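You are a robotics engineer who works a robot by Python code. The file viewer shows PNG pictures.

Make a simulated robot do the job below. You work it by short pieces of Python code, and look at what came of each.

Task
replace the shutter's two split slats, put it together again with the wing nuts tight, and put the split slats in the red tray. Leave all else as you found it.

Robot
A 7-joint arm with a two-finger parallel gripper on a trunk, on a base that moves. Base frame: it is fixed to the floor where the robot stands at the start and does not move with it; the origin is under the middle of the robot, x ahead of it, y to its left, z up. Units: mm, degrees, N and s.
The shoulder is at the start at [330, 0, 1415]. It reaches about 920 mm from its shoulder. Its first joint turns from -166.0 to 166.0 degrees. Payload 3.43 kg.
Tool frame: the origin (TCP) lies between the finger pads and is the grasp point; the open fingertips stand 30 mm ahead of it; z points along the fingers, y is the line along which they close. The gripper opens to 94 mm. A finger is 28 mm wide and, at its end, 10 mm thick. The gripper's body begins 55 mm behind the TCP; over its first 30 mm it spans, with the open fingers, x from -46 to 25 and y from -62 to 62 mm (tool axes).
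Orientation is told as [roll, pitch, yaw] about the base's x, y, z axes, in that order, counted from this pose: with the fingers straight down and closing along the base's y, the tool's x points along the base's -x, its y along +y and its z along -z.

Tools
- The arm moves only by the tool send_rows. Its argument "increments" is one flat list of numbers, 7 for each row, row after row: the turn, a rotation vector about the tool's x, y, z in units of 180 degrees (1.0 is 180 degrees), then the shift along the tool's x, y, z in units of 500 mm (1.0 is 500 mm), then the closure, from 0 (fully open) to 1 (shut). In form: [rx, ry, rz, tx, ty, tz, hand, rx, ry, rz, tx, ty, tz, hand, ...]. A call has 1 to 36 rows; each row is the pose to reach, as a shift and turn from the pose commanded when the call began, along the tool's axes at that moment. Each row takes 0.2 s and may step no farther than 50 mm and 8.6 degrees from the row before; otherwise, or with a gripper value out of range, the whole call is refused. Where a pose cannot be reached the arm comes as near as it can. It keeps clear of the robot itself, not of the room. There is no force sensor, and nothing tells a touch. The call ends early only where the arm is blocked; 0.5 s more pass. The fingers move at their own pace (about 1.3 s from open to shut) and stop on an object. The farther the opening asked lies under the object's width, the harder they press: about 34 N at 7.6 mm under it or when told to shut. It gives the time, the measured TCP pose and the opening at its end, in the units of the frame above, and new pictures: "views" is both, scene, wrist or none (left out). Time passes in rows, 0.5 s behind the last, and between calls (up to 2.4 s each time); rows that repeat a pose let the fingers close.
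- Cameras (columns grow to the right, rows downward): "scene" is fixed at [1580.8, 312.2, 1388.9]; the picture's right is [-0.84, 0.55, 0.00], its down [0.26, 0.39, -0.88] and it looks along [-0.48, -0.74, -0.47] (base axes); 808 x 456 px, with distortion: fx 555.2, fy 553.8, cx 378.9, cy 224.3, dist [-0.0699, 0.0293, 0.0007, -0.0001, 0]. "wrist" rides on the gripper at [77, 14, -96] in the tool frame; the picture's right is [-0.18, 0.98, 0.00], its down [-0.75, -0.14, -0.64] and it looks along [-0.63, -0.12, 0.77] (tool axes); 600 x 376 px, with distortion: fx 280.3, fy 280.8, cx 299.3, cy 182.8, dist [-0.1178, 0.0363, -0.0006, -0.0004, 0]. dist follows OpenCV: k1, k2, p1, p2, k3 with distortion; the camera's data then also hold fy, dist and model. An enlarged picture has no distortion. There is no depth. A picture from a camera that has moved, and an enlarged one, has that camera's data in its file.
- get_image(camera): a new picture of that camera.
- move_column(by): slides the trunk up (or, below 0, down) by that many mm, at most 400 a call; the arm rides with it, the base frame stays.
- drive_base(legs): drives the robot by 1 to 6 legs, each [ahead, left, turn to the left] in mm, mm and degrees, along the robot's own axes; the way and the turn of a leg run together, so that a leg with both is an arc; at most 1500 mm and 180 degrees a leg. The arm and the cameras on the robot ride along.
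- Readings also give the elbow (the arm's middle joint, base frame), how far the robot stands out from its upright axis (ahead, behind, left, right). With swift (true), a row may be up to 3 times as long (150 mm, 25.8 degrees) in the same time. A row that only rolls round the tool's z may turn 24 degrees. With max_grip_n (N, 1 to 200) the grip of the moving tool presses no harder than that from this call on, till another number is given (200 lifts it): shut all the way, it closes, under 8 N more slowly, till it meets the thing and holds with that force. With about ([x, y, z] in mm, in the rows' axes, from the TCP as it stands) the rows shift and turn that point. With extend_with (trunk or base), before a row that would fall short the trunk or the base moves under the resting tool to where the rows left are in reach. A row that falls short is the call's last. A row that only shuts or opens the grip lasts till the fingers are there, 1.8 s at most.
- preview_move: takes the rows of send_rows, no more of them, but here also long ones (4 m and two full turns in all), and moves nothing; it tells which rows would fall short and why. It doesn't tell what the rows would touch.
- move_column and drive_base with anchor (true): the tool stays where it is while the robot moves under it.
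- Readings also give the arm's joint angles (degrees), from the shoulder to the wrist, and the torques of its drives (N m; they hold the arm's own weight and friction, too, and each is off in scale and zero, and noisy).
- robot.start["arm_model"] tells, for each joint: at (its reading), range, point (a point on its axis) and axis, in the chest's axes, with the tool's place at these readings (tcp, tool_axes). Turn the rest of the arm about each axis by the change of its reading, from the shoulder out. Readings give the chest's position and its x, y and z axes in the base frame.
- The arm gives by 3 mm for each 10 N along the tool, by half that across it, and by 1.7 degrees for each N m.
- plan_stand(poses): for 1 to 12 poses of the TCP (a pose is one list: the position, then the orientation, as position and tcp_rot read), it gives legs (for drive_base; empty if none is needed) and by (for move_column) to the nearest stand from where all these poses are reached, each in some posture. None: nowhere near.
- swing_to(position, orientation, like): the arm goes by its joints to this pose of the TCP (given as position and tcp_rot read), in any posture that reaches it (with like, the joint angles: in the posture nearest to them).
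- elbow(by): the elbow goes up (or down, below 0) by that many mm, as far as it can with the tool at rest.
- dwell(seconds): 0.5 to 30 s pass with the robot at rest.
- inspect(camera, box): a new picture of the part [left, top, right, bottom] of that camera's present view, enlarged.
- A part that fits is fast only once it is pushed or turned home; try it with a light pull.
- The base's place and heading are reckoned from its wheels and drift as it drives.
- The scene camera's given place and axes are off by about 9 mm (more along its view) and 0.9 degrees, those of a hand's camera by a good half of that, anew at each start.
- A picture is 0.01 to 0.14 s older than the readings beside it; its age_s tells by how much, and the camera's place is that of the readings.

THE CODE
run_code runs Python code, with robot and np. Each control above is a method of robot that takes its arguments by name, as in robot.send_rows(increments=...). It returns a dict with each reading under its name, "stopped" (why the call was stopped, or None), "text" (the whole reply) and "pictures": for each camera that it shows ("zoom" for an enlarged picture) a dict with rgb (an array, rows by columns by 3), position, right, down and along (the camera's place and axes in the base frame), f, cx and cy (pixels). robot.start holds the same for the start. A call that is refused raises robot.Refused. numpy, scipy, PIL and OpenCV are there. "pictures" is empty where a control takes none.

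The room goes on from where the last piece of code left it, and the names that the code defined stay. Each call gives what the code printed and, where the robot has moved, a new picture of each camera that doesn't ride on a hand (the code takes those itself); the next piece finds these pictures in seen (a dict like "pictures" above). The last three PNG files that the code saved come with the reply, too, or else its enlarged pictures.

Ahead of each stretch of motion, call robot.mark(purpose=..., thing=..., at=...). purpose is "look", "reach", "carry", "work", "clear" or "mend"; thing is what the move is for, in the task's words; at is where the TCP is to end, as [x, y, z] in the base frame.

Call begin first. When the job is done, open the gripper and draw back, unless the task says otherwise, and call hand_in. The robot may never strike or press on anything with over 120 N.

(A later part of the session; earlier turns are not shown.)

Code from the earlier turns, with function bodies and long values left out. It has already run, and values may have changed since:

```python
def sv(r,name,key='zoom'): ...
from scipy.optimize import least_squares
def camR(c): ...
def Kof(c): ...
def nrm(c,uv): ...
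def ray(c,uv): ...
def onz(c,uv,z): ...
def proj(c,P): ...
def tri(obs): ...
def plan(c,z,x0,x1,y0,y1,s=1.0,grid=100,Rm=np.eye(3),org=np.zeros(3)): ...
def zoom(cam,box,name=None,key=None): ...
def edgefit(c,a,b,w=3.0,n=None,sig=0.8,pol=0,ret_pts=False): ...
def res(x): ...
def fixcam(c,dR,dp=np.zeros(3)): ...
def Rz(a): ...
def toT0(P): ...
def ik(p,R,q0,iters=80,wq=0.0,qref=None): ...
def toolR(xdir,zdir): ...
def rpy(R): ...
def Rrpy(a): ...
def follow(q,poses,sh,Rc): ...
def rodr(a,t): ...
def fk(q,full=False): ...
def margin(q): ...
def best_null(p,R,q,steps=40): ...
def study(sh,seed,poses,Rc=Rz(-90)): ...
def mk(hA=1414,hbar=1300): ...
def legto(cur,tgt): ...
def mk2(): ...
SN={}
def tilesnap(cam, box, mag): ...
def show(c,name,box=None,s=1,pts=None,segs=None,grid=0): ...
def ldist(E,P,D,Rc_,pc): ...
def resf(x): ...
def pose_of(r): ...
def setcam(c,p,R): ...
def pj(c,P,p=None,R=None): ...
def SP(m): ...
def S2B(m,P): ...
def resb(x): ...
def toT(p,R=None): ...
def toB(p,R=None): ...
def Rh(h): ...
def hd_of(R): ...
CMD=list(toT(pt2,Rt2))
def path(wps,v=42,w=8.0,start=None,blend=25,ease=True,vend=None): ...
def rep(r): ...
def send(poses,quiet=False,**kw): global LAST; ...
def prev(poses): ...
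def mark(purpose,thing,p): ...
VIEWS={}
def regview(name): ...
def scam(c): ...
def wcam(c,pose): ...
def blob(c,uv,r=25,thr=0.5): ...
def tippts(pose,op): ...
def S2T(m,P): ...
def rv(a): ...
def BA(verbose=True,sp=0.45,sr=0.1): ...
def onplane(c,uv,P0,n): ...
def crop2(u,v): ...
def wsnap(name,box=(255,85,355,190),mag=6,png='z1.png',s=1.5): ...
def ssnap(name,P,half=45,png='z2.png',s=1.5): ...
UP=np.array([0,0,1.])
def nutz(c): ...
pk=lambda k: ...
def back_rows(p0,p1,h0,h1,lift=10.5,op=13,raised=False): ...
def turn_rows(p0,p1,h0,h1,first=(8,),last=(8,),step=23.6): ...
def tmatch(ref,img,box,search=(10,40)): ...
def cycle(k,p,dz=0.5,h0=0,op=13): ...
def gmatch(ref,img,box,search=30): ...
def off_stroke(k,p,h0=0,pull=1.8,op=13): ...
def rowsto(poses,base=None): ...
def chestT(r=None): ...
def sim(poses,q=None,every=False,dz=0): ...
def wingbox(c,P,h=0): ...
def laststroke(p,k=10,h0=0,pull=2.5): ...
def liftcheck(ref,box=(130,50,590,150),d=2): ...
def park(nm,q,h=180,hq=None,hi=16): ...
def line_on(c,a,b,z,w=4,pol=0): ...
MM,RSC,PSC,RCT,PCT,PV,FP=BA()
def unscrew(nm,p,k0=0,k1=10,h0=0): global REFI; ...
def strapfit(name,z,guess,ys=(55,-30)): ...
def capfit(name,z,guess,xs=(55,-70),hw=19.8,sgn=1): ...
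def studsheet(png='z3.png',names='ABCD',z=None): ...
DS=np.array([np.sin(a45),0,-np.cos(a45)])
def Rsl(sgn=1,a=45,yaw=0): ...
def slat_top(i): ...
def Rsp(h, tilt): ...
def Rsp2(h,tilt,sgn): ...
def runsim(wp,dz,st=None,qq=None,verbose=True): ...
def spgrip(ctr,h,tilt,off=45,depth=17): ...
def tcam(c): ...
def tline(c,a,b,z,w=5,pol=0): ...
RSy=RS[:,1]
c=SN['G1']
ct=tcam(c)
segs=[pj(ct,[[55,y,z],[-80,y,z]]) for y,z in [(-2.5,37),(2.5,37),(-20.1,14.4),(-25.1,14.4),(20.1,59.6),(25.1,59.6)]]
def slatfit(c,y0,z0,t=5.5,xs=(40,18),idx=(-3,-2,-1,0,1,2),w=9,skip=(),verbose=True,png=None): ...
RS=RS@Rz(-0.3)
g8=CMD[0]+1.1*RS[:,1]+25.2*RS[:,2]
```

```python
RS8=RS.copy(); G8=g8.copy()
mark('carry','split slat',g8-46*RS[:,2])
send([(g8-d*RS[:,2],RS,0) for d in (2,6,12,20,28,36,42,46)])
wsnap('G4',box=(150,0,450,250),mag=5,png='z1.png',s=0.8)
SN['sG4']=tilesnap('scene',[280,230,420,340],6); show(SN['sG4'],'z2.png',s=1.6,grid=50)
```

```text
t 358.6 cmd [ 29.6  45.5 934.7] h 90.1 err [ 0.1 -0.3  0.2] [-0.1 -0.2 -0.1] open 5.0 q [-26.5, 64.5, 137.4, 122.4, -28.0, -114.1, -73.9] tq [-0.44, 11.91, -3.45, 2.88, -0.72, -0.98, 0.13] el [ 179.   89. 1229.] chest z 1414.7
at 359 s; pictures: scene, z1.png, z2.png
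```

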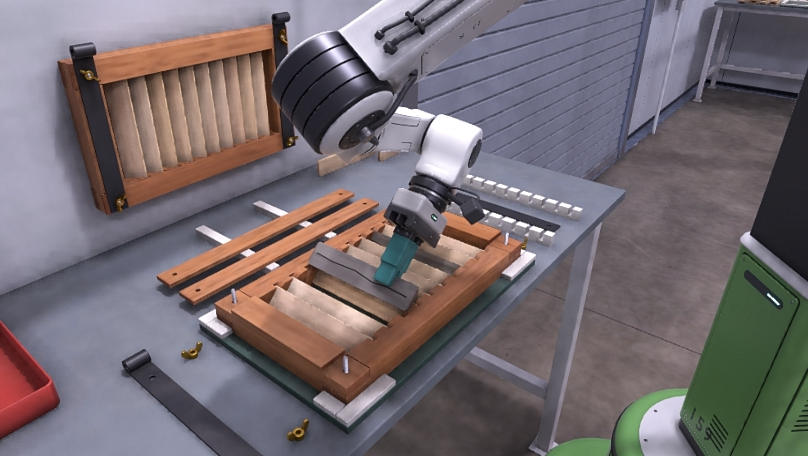

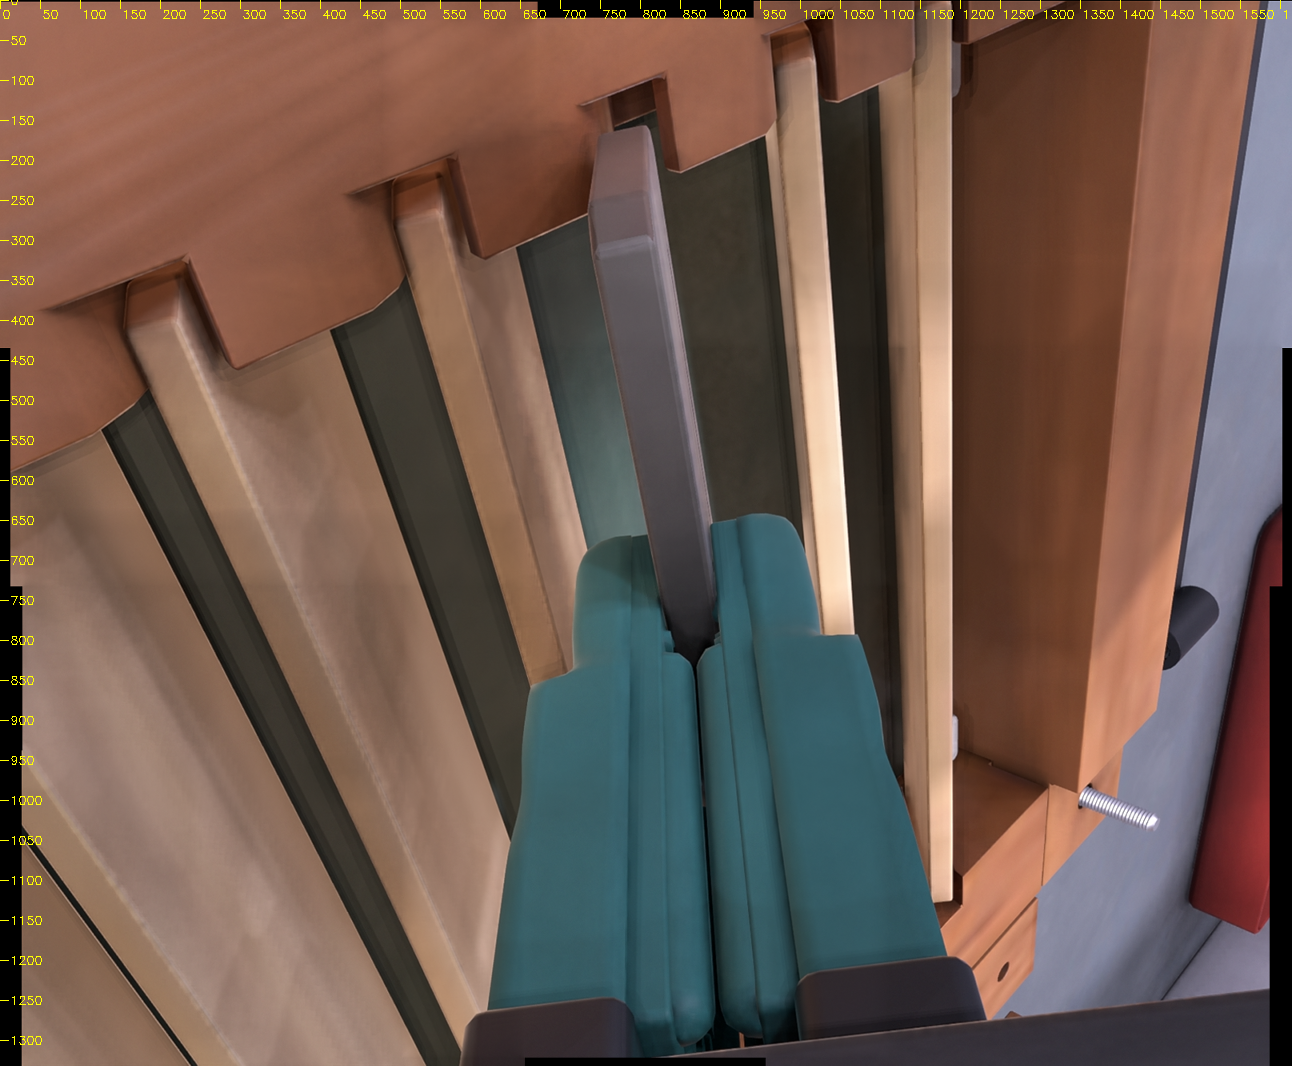

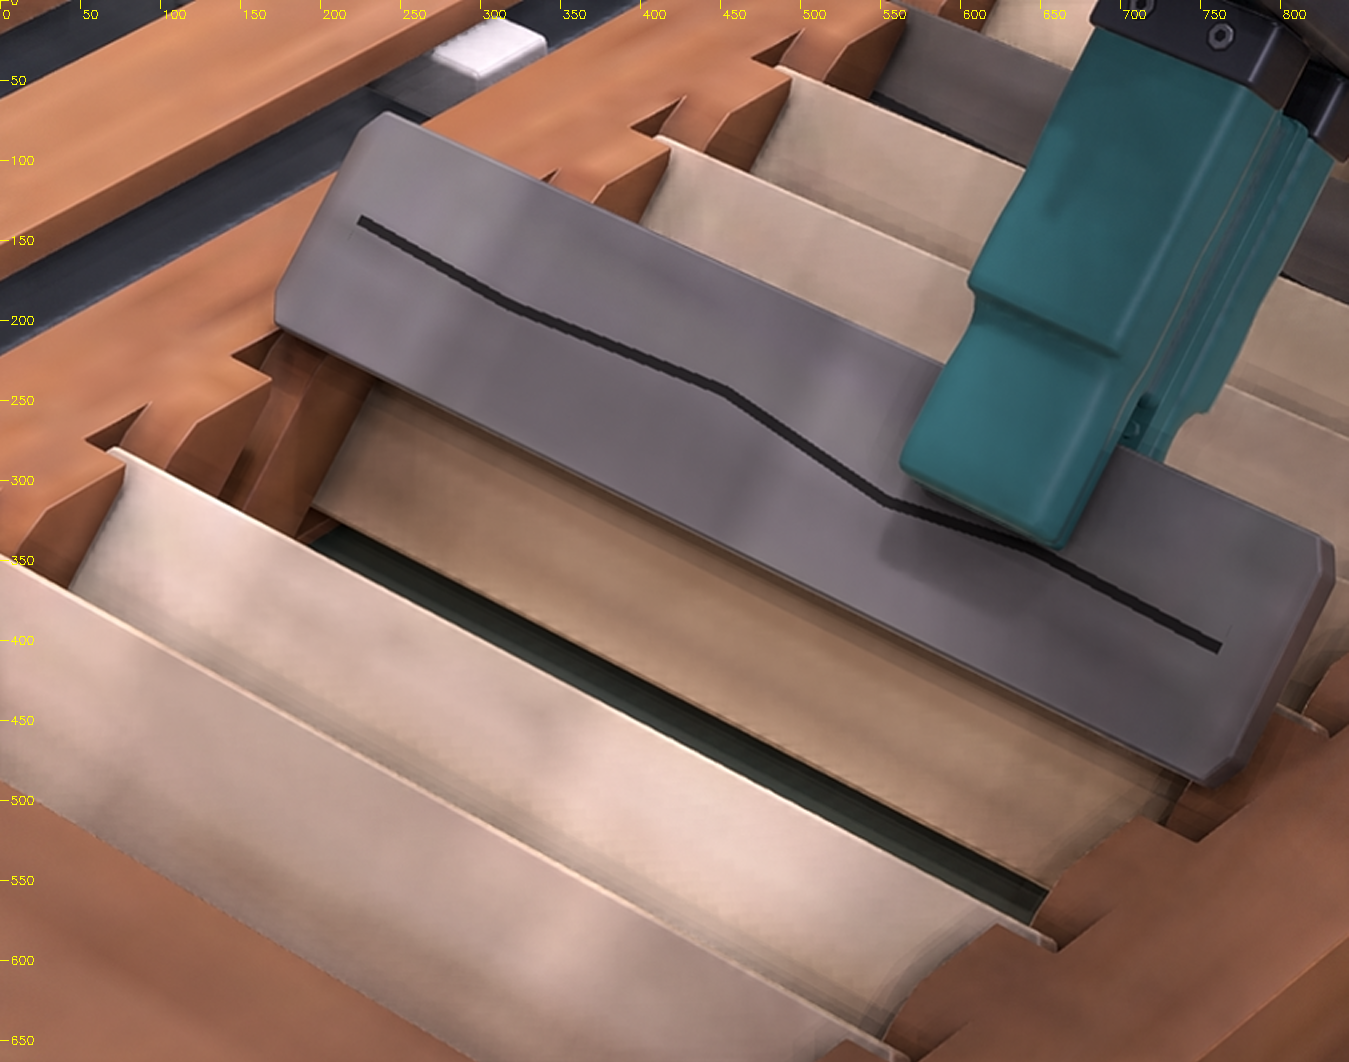

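```python
def traypose(xb,yb,zb,yaw=-8,a=45):
    R=Rsl(1,a,yaw); return np.array([xb,yb,zb])-R@np.array([-45,0,55.]),R
gT,RTr=traypose(532,-279,857); print(gT)
hov=gT+150*UP
pp=path([([22,40,972],RS,0,15),([230,-90,1035],Rsl(1,45,-4),0),(hov,RTr,0)],v=40,w=8,blend=30)
prev(pp); o=sim(pp); print(o[-1][0].round(0),o[-1][2].round(0),min(margin(x[0]).min() for x in o))
mark('carry','split slat',gT); send(pp)
wsnap('R0',box=(100,0,560,260),mag=3,png='z1.png',s=1);
```

```text
[ 499.75  -229.025  895.891]
18 rows: every row is in reach
[-22.  82. 118.  32. -62. -46.  14.] [ 202.   41. 1345.] 0.0
t 362.7 cmd [ 499.8 -229.  1045.9] h 82.0 err [-0.4 -0.6  0.5] [-0.1 -0.1  0. ] open 5.0 q [-21.9, 81.8, 117.9, 32.4, -62.0, -46.0, 13.6] tq [-0.09, 26.32, -3.44, -4.62, 0.14, 0.11, 0.05] el [ 201.   39. 1345.] chest z 1416.2
at 363 s; pictures: scene, z1.png
```

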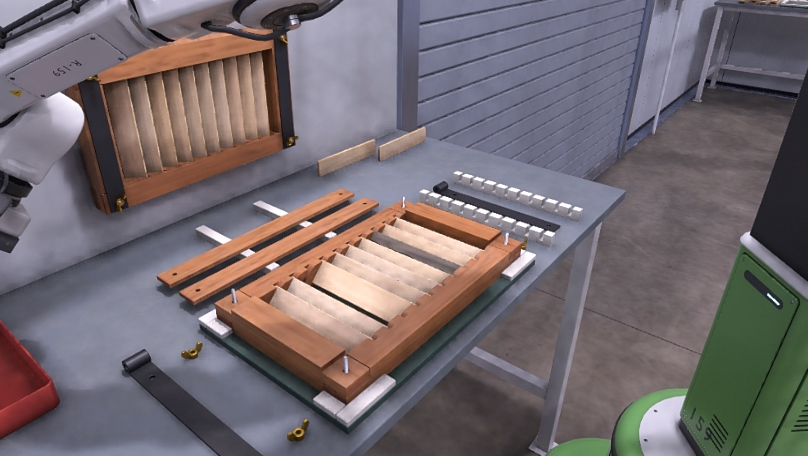

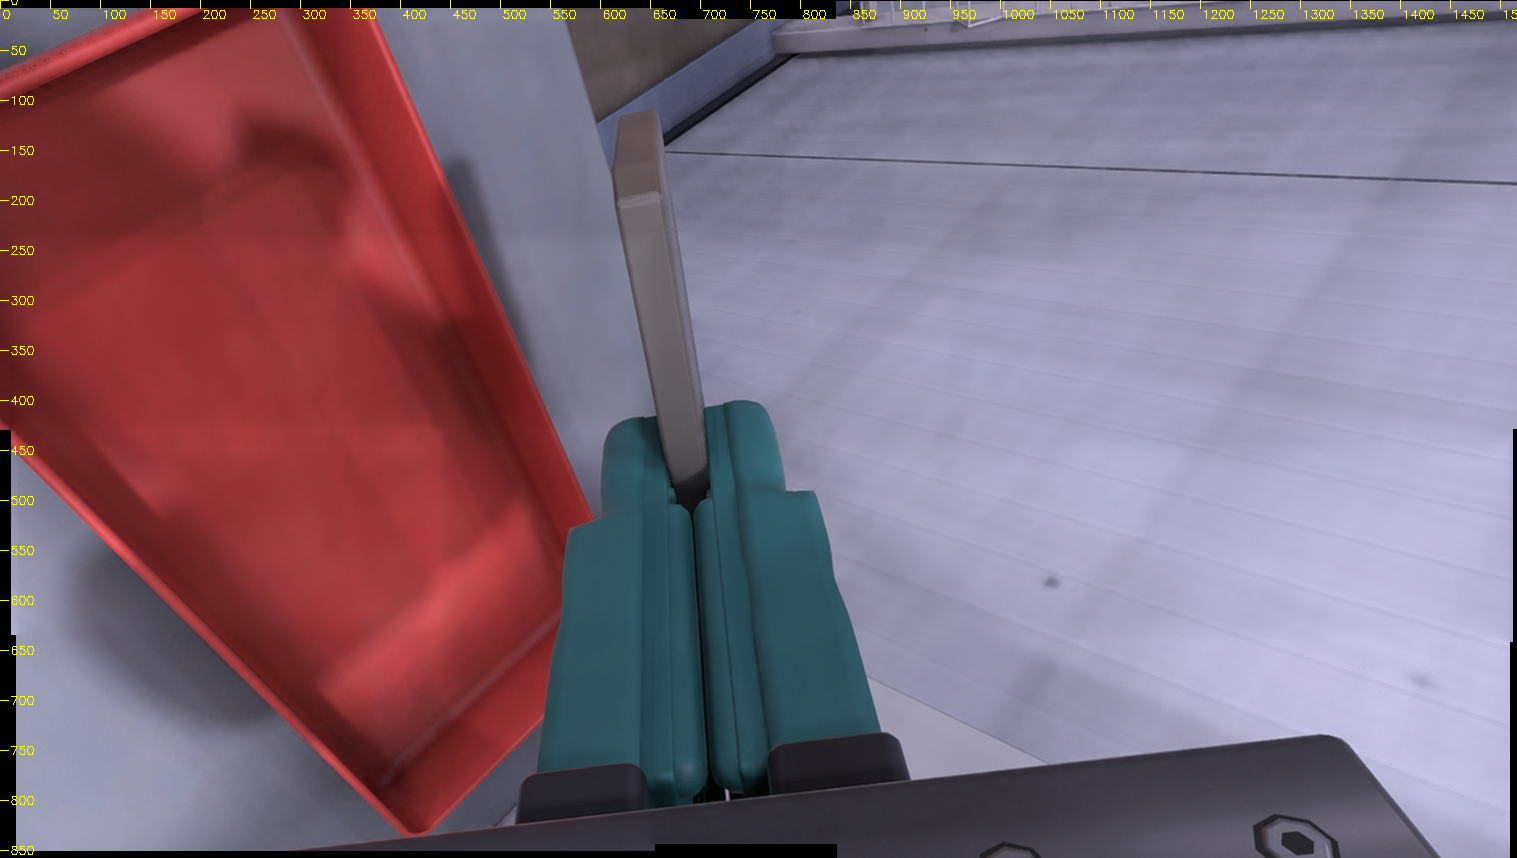

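```python
c=wcam(SN['R0'],VIEWS['R0']['cmd'])
print('rim +x',onz(c,[(368,15),(592,515)],887.7),'rim -x',onz(c,[(5,432),(400,826)],887.7),'rim near',onz(c,[(5,88),(180,12)],887.7),'rim far',onz(c,[(432,829),(540,716)],887.7))
print('floor',onz(c,[(285,15),(385,778),(555,615)],852.5))
```

```text
rim +x [[ 573.158 -171.162  887.7  ]
 [ 573.784 -338.325  887.7  ]] rim -x [[ 446.904 -207.61   887.7  ]
 [ 446.715 -388.21   887.7  ]] rim near [[ 491.791 -155.458  887.7  ]
 [ 531.337 -156.068  887.7  ]] rim far [[ 454.021 -401.966  887.7  ]
 [ 513.811 -399.463  887.7  ]]
floor [[ 569.126 -167.358  852.5  ]
 [ 455.27  -398.894  852.5  ]
 [ 554.775 -397.345  852.5  ]]
at 363 s; pictures: none, as the robot has not moved
```

```python
mark('carry','split slat',gT)
r=robot.move_column(by=-150); LAST=r; CMD[0]=CMD[0]-150*UP; DZ=-150; rep(r); print(r['text'])
wsnap('R1',box=(100,0,560,260),mag=3,png='z1.png',s=0.8); SN['sR1']=zoom('scene',[0,290,160,456],'z2.png')
```

```text
t 365.2 cmd [ 499.8 -229.   895.9] h 82.0 err [-0.5 -1.5  2.1] [-0.1 -0.1  0.1] open 5.0 q [-21.9, 82.2, 118.6, 32.5, -62.8, -46.0, 13.6] tq [0.71, 25.91, -3.79, -5.46, 0.01, 0.19, 0.07] el [ 200.   40. 1197.] chest z 1263.8 
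clock: 365.2
position: [1706.0, -398.3, 898.0]
tcp_rot: [45.1, -0.1, -82.2]
opening: 5.0
joint angles: [-21.9, 82.2, 118.6, 32.5, -62.8, -46.0, 13.6]
joint torques: [0.71, 25.91, -3.79, -5.46, 0.01, 0.19, 0.07]
elbow: [1345.2, -218.3, 1197.0]
trunk travel left (down, up): [-460.0, 150.0]
robot x, y, heading: [715.9, 58.7, -32.3]
stands out: [1112.0, 450.0, 320.0, 331.0]
chest position: [993.5, -119.9, 1263.8]
chest axes: [[0.8443, -0.5359, -0.0003], [0.5359, 0.8443, -0.0001], [0.0003, -0.0001, 1.0]]
at 365 s; pictures: scene, z1.png, z2.png
```

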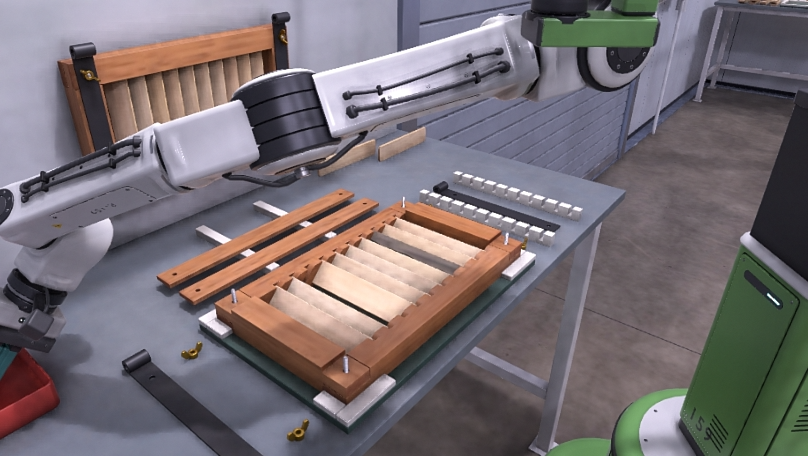

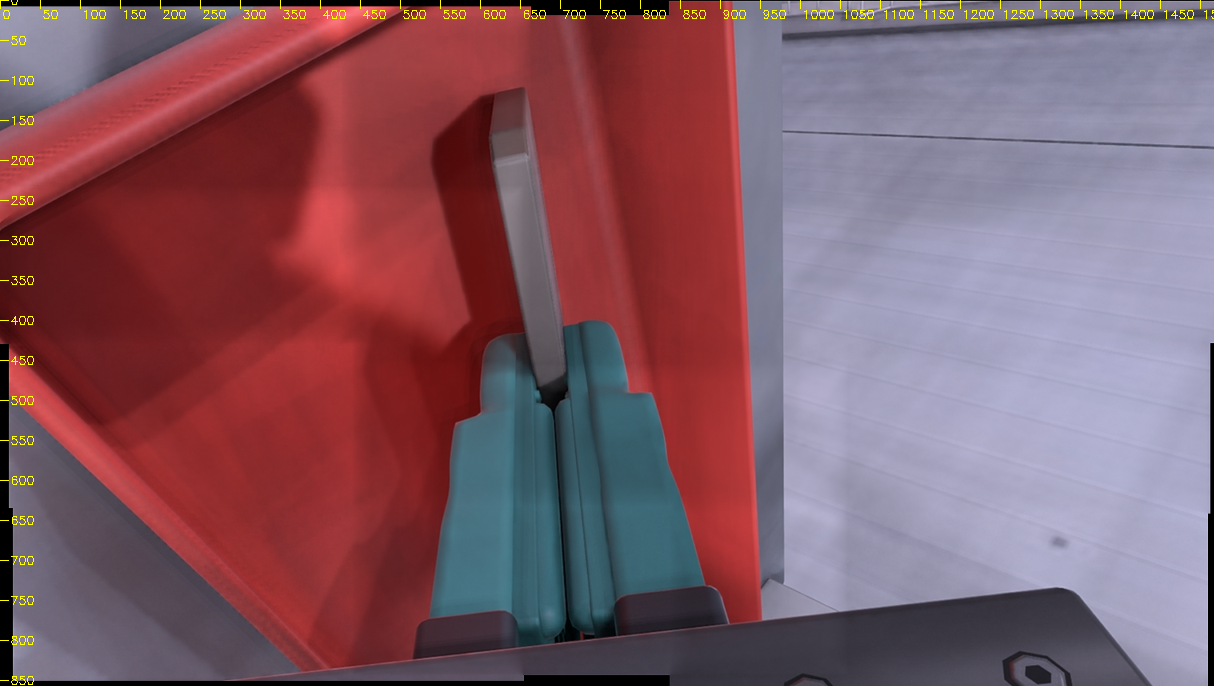

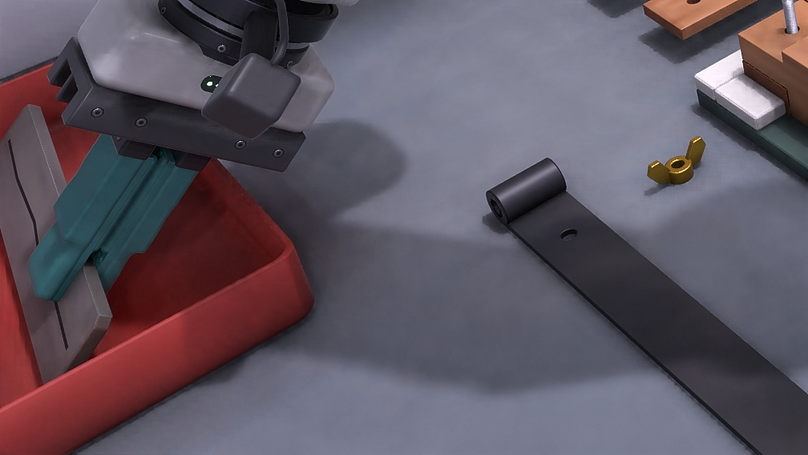

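```python
zt_=RTr[:,2]
mark('clear','split slat',gT-60*zt_+15*UP)
send([(gT-1.5*UP,RTr,0),(gT-1.5*UP,RTr,18),(gT-8*zt_-2*UP,RTr,20),(gT-18*zt_-3*UP,RTr,20),(gT-35*zt_,RTr,20),(gT-52*zt_+8*UP,RTr,20),(gT-60*zt_+15*UP,RTr,20)])
wsnap('R2',box=(0,0,460,260),mag=3,png='z1.png',s=0.8); SN['sR2']=zoom('scene',[0,290,160,456],'z2.png')
g3=G8+np.array([-160,0.28,0]); 
pp=path([([300,-150,1010],Rsl(1,45,-5),12),([-60,0,1000],RS8,8.5),(g3-78*RS8[:,2]+[6,-6,6],RS8,8.5,25),(g3-50*RS8[:,2],RS8,8.5,10)],v=42,w=8,blend=30)
prev(pp); o=sim(pp,dz=DZ)
for x in o[::2]: print(x[0].round(0),x[1],x[2].round(0))
```

```text
t 367.8 cmd [ 457.7 -223.1  953.3] h 82.0 err [-0.4  0.1  1.4] [-0.1 -0.2  0. ] open 19.8 q [-28.0, 92.4, 119.6, 56.0, -59.5, -55.6, 1.1] tq [0.29, 23.98, -5.56, -5.15, -0.01, 0.07, 0.09] el [ 228.   73. 1263.] chest z 1263.8 
22 rows: every row is in reach
[-30.  95. 120.  63. -59. -58.  -4.] True [ 231.   82. 1276.]
[-33. 102. 121.  84. -57. -67. -18.] True [ 235.  106. 1323.]
[-35. 107. 119. 101. -58. -76. -30.] True [ 231.  115. 1355.]
[-33. 108. 118. 114. -58. -85. -42.] True [ 226.  103. 1361.]
[-28. 106. 117. 124. -60. -95. -56.] True [ 216.   73. 1350.]
[ -19.  101.  116.  132.  -65. -106.  -70.] True [ 195.   25. 1319.]
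[  -8.   94.  115.  135.  -72. -115.  -87.] True [ 149.  -36. 1272.]
[   7.   90.  117.  135.  -80. -115. -104.] True [  76.  -91. 1248.]
[  16.   85.  119.  133.  -83. -115. -113.] True [  21. -114. 1216.]
[  21.   81.  120.  130.  -83. -115. -117.] True [ -12. -121. 1190.]
[  20.   80.  122.  130.  -80. -114. -117.] True [  -8. -118. 1181.]
at 368 s; pictures: scene, z1.png, z2.png
```

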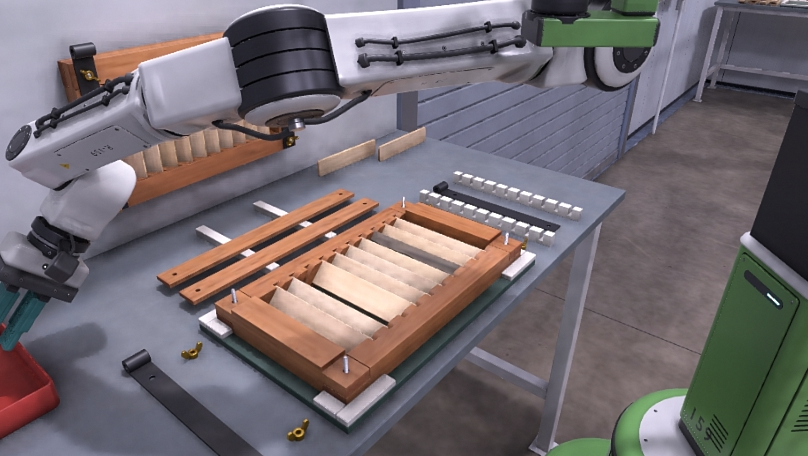

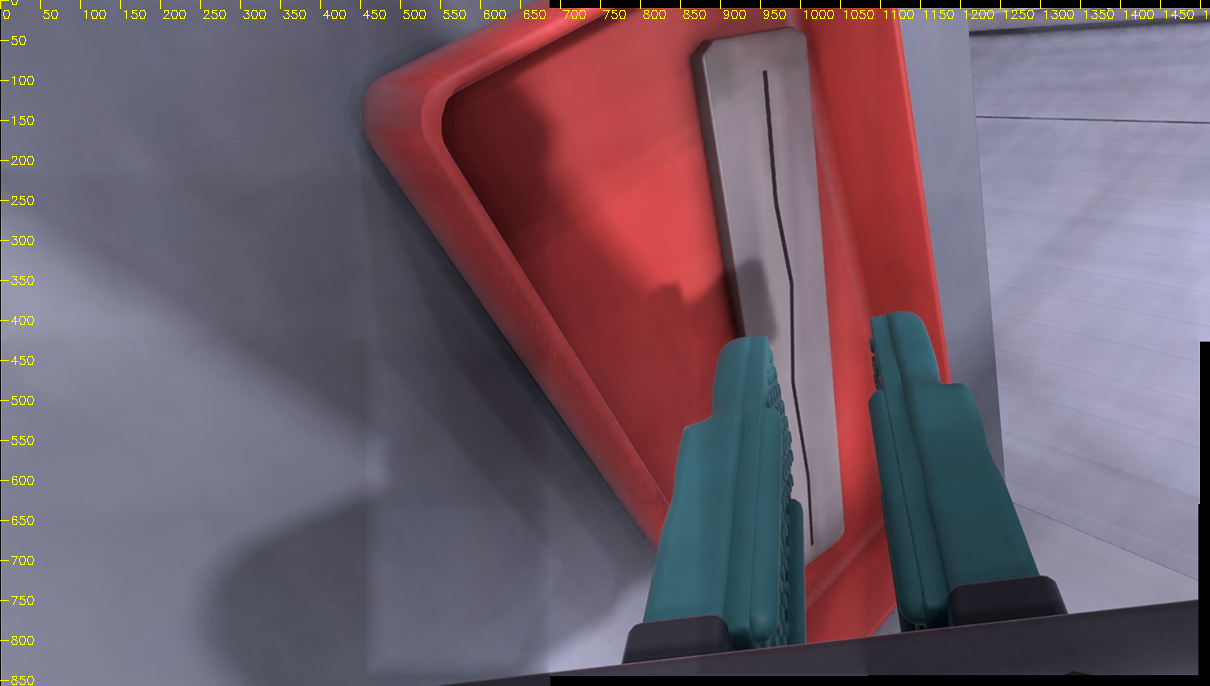

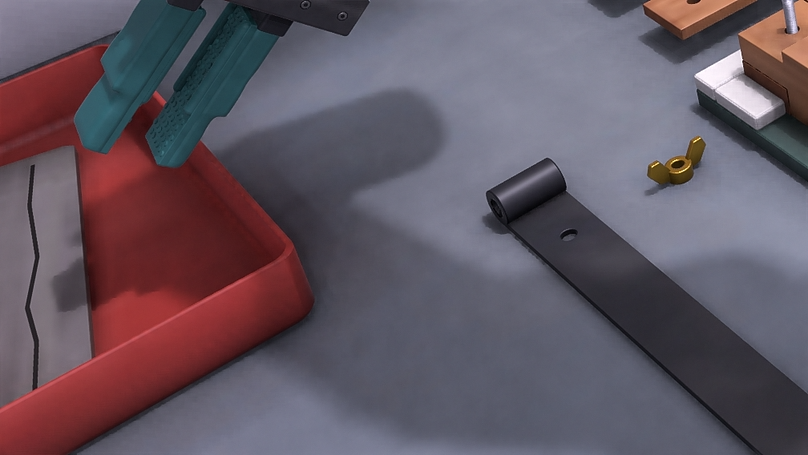

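```python
pp=path([([300,-150,1010],Rsl(1,45,-5),12),([-60,0,1005],RS8,8.5),(g3-85*RS8[:,2]+[6,-4,6],RS8,8.5,25),(g3-44*RS8[:,2],RS8,8.5,12)],v=42,w=8,blend=30)
mark('reach','split slat',g3); send(pp)
wsnap('H0',box=(150,0,450,250),mag=5,png=None); x=slatfit(SN['H0'],-3.7,59.5,t=6,png='z1.png'); ssnap('sH0',g3+10*DS);
```

```text
t 372.7 cmd [-129.    45.8  933.3] h 90.1 err [-0.4 -1.4  1.5] [ 0.1 -0.3 -0.3] open 8.9 q [27.5, 88.3, 130.8, 128.7, -83.2, -100.1, -118.7] tq [0.22, 14.51, -4.08, 1.69, -1.08, -0.74, 0.13] el [ -45. -136. 1232.] chest z 1269.9 
low face y -3.05 top z 59.43 t 6.38 yaw 0.07 [(-2, 'lowtop'), (-2, 'upbot'), (-1, 'lowtop'), (0, 'lowtop'), (1, 'uptop'), (2, 'uptop'), (2, 'lowbot')] [-2.1 -0.3 -0.   0.4  0.4  0.8  1.3  1.5 -0.1 -0.1 -0.1  0.1 -5.9 -6.4  0.4]
at 373 s; pictures: scene, z1.png, z2.png
```

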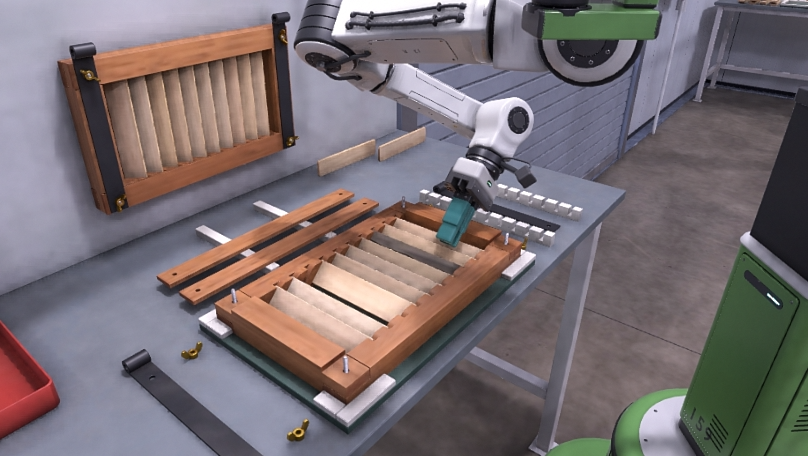

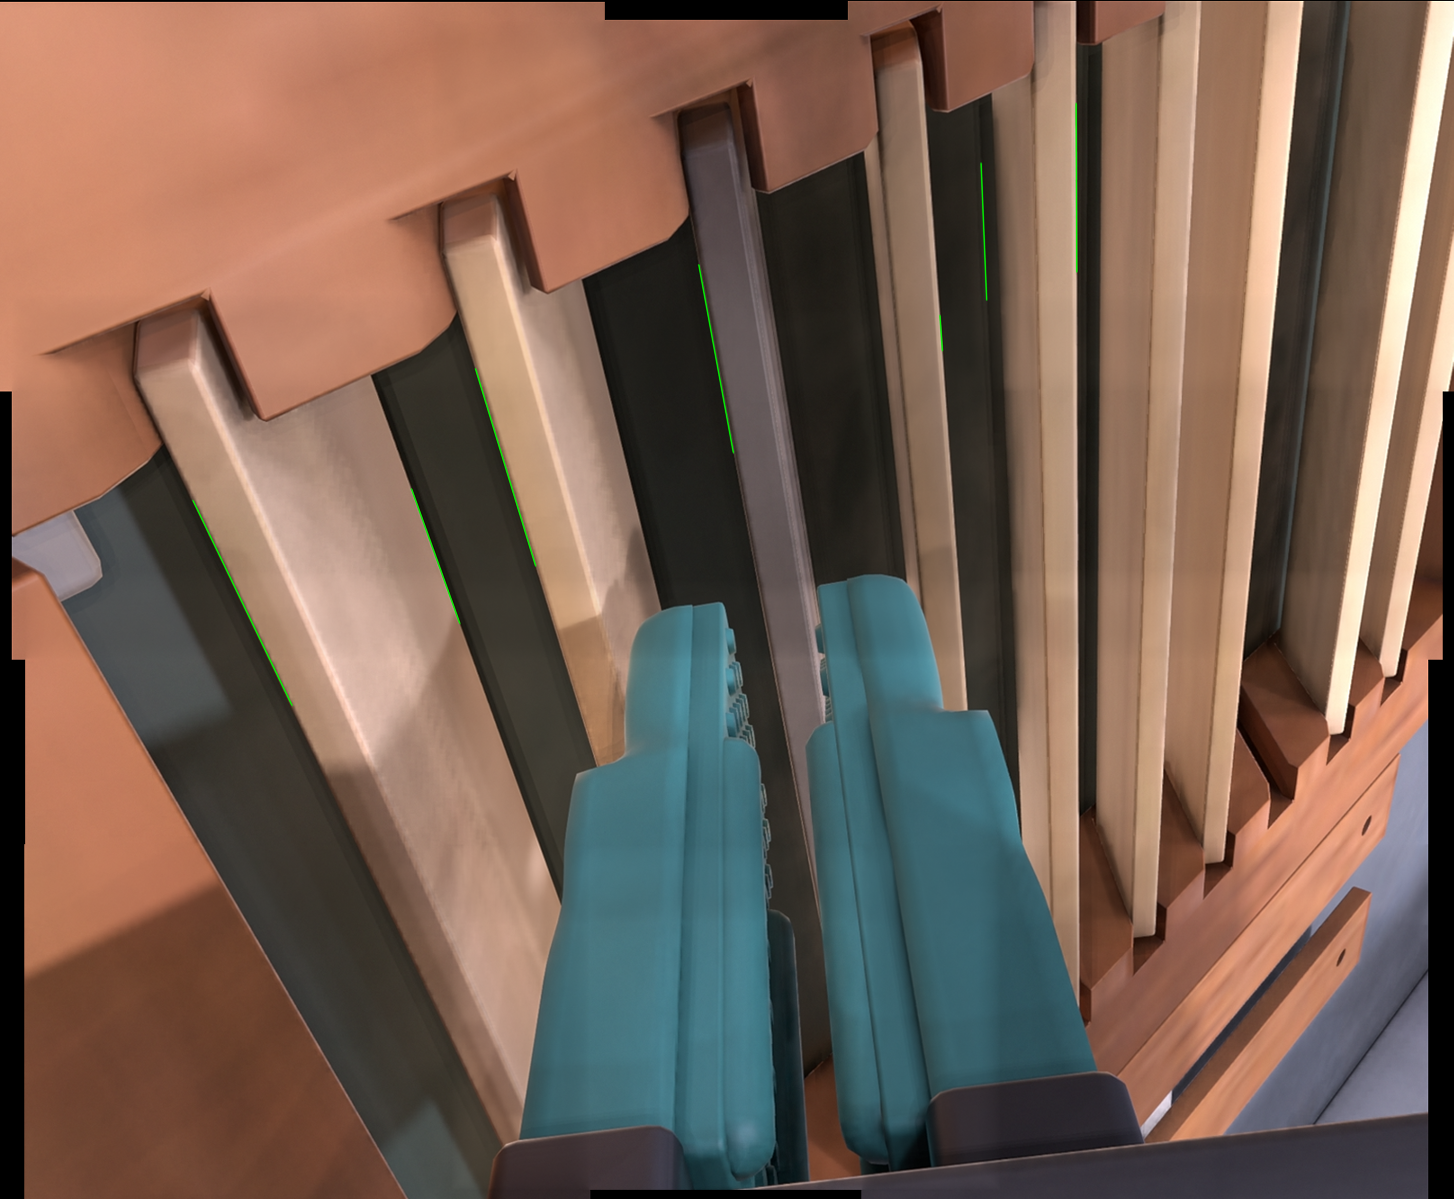

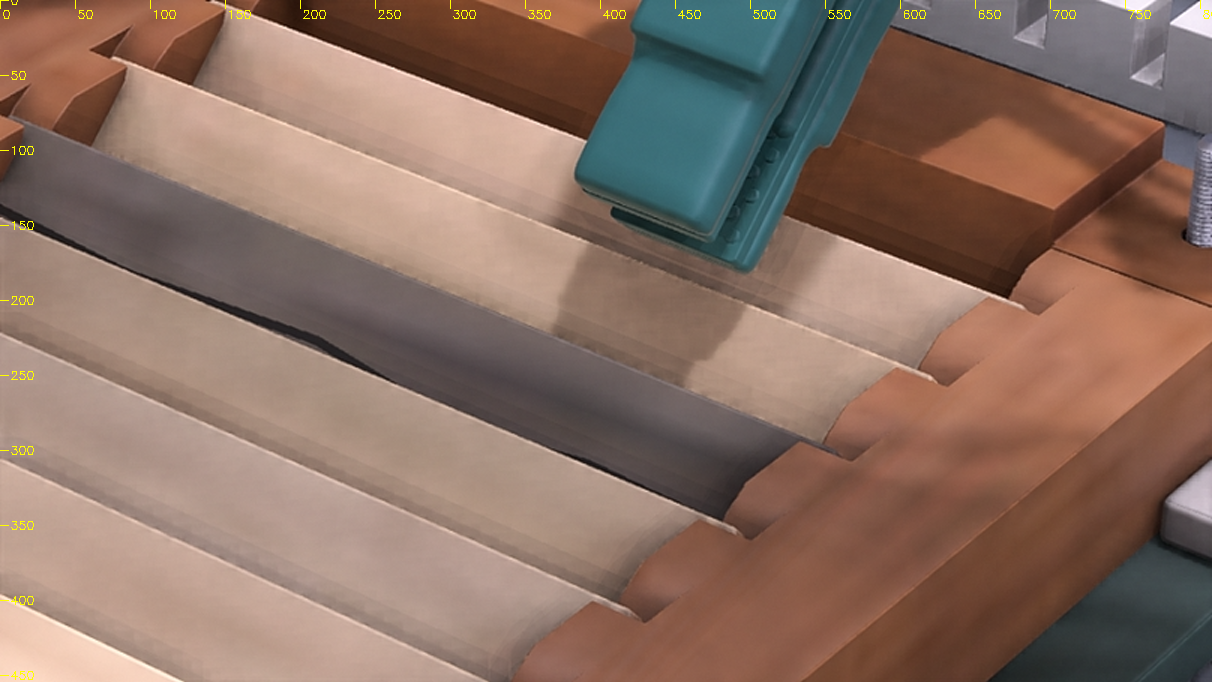

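```python
r=robot.get_image(camera='scene'); show(r['pictures']['scene'],'z1.png',s=1.6)
r=robot.get_image(camera='wrist'); show(r['pictures']['wrist'],'z2.png',s=1.6)
show(SN['H0'],'z3.png',s=0.9)
print(LAST['text'])
```

```text
clock: 372.7
position: [1026.5, -303.2, 934.8]
tcp_rot: [45.3, -0.1, -74.5]
opening: 8.9
joint angles: [27.5, 88.3, 130.8, 128.7, -83.2, -100.1, -118.7]
joint torques: [0.22, 14.51, -4.08, 1.69, -1.08, -0.74, 0.13]
elbow: [1156.4, -454.2, 1232.4]
joints allow a turn about the tool's z of: [290.0, -50.0]
trunk travel left (down, up): [-460.0, 150.0]
robot x, y, heading: [715.9, 58.7, -32.3]
stands out: [724.0, 450.0, 320.0, 357.0]
chest position: [993.6, -119.3, 1269.9]
chest axes: [[0.8442, -0.536, -0.0001], [0.536, 0.8442, 0.0], [0.0001, -0.0001, 1.0]]
at 373 s; pictures: z1.png, z2.png, z3.png
```

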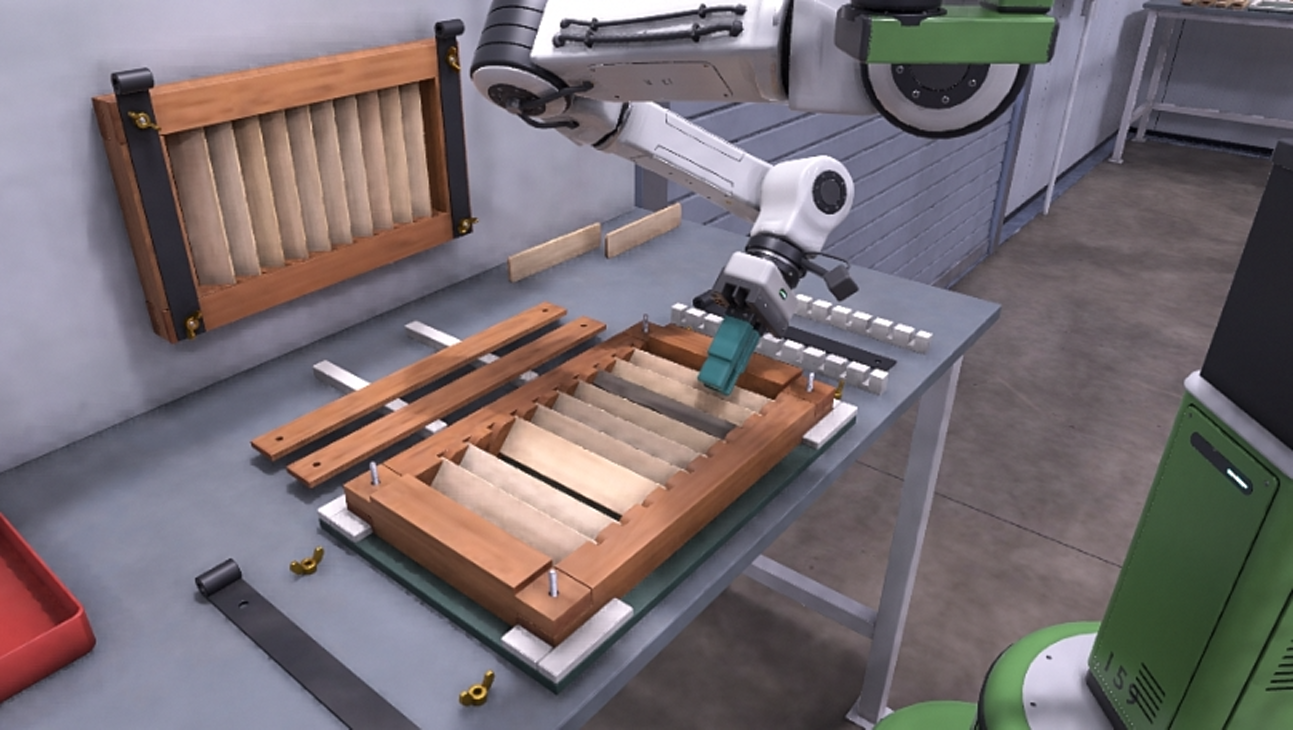

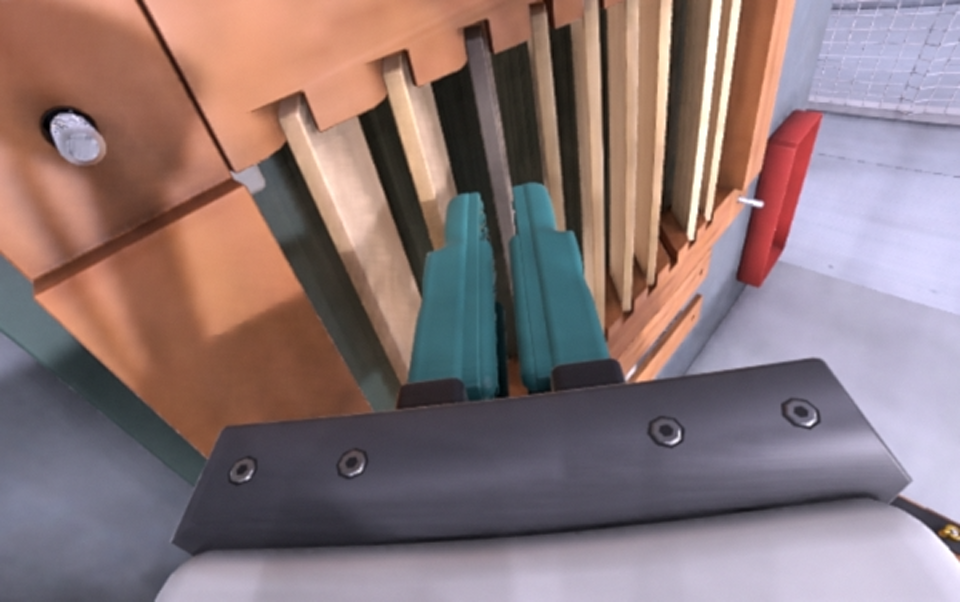

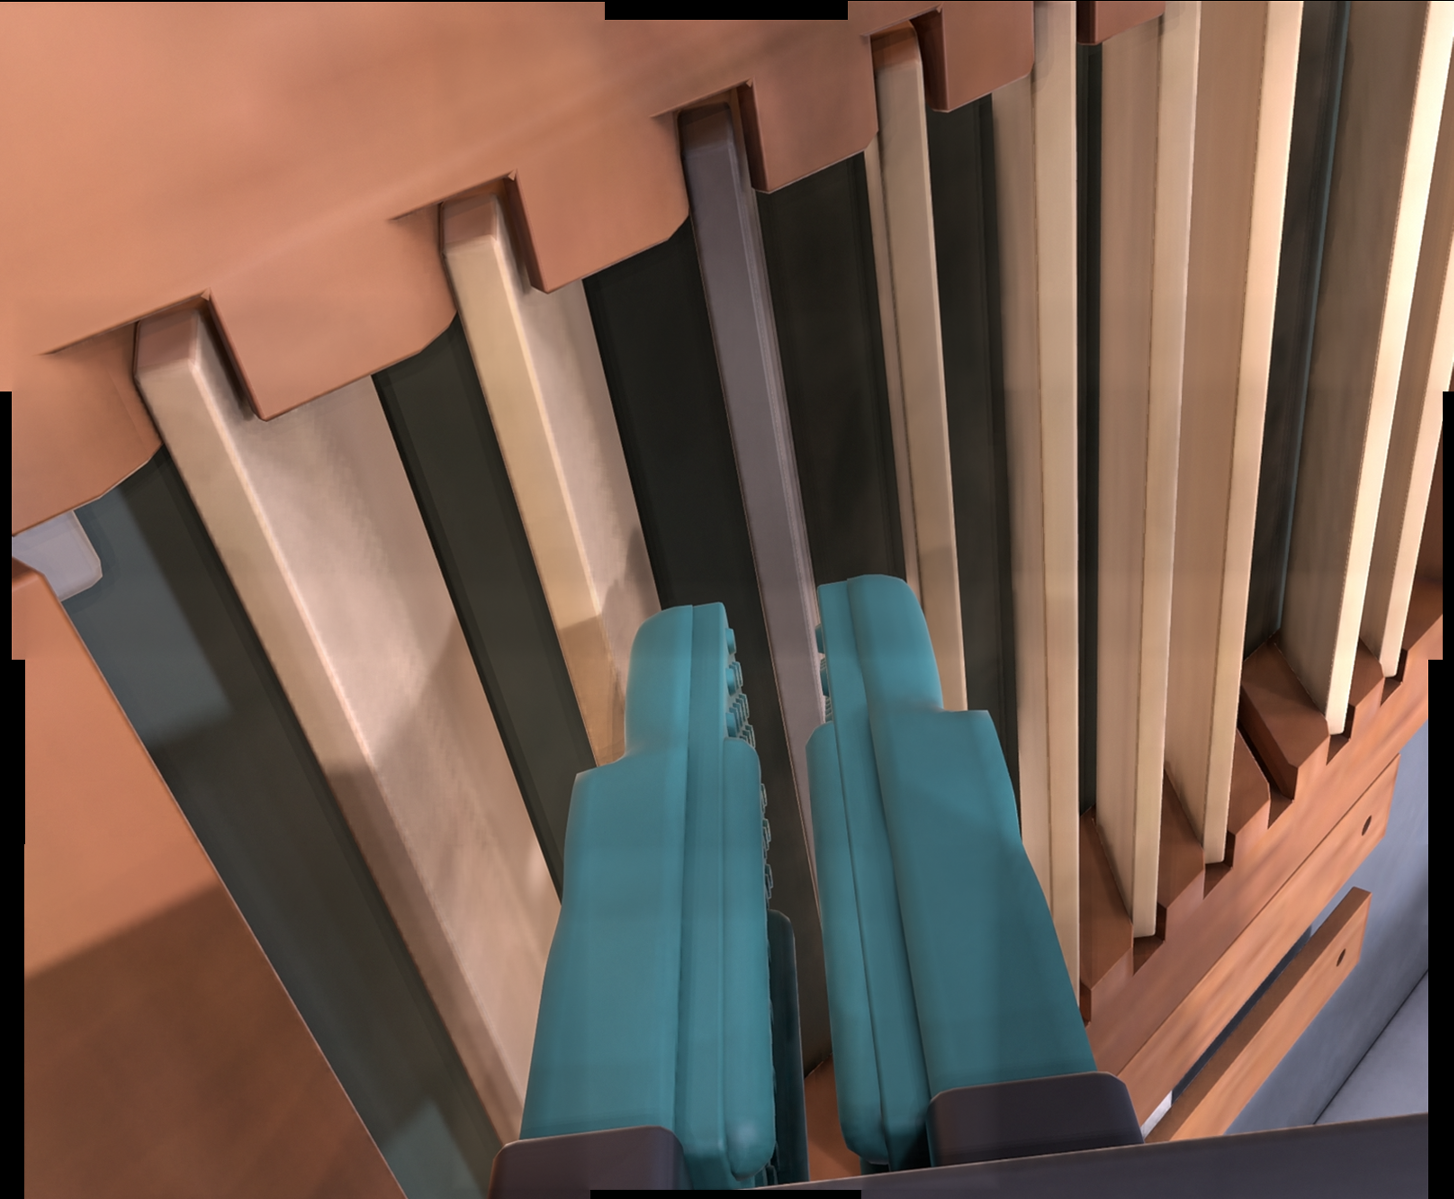

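```python
G3=g3+0.55*RS8[:,1]
mark('reach','split slat',G3)
pp=[(G3-d*RS8[:,2],RS8,8.5) for d in (38,30,22,17,11,6,2,0)]
send(pp)
c=wsnap('H1',box=(150,0,450,250),mag=5,png='z1.png',s=0.9)
slatfit(c,-3.6,15.4)
show(SN['G3'],'z2.png',s=0.9,grid=50)
print([ (k,VIEWS[k]['cmd'][0].round(2),VIEWS[k]['cmd'][2]) for k in ('G0','G1','G2','G3','G4') if k in VIEWS])
```

```text
t 374.6 cmd [-97.5  45.8 902.6] h 90.1 err [-1.3 -1.   0.5] [ 0.1 -0.3 -0.3] open 8.9 q [23.9, 86.6, 136.3, 128.1, -76.7, -97.9, -116.9] tq [-0.41, 13.96, -3.12, 1.51, -1.03, -0.75, 0.09] el [ -22. -127. 1222.] chest z 1269.8 
low face y -2.94 top z 14.55 t 5.79 yaw -1.01 [(-2, 'upbot'), (-1, 'lowtop'), (-1, 'upbot'), (0, 'lowtop'), (1, 'uptop'), (1, 'lowbot'), (2, 'uptop'), (2, 'lowbot')] [ 1.7 -1.5  0.3 -4.   5.2  1.3 -1.3 -5.6  0.5 -3.6  4.7  1.2 -0.5 -4.4  4.9  1.6  0.3]
Traceback (most recent call last):
  File "code101", line 8, in <module>
    print([ (k,VIEWS[k]['cmd'][0].round(2),VIEWS[k]['cmd'][2]) for k in ('G0','G1','G2','G3','G4') if k in VIEWS])
                                           ~~~~~~~~~~~~~~~^^^
IndexError: tuple index out of range
at 375 s; pictures: scene, z1.png, z2.png
```

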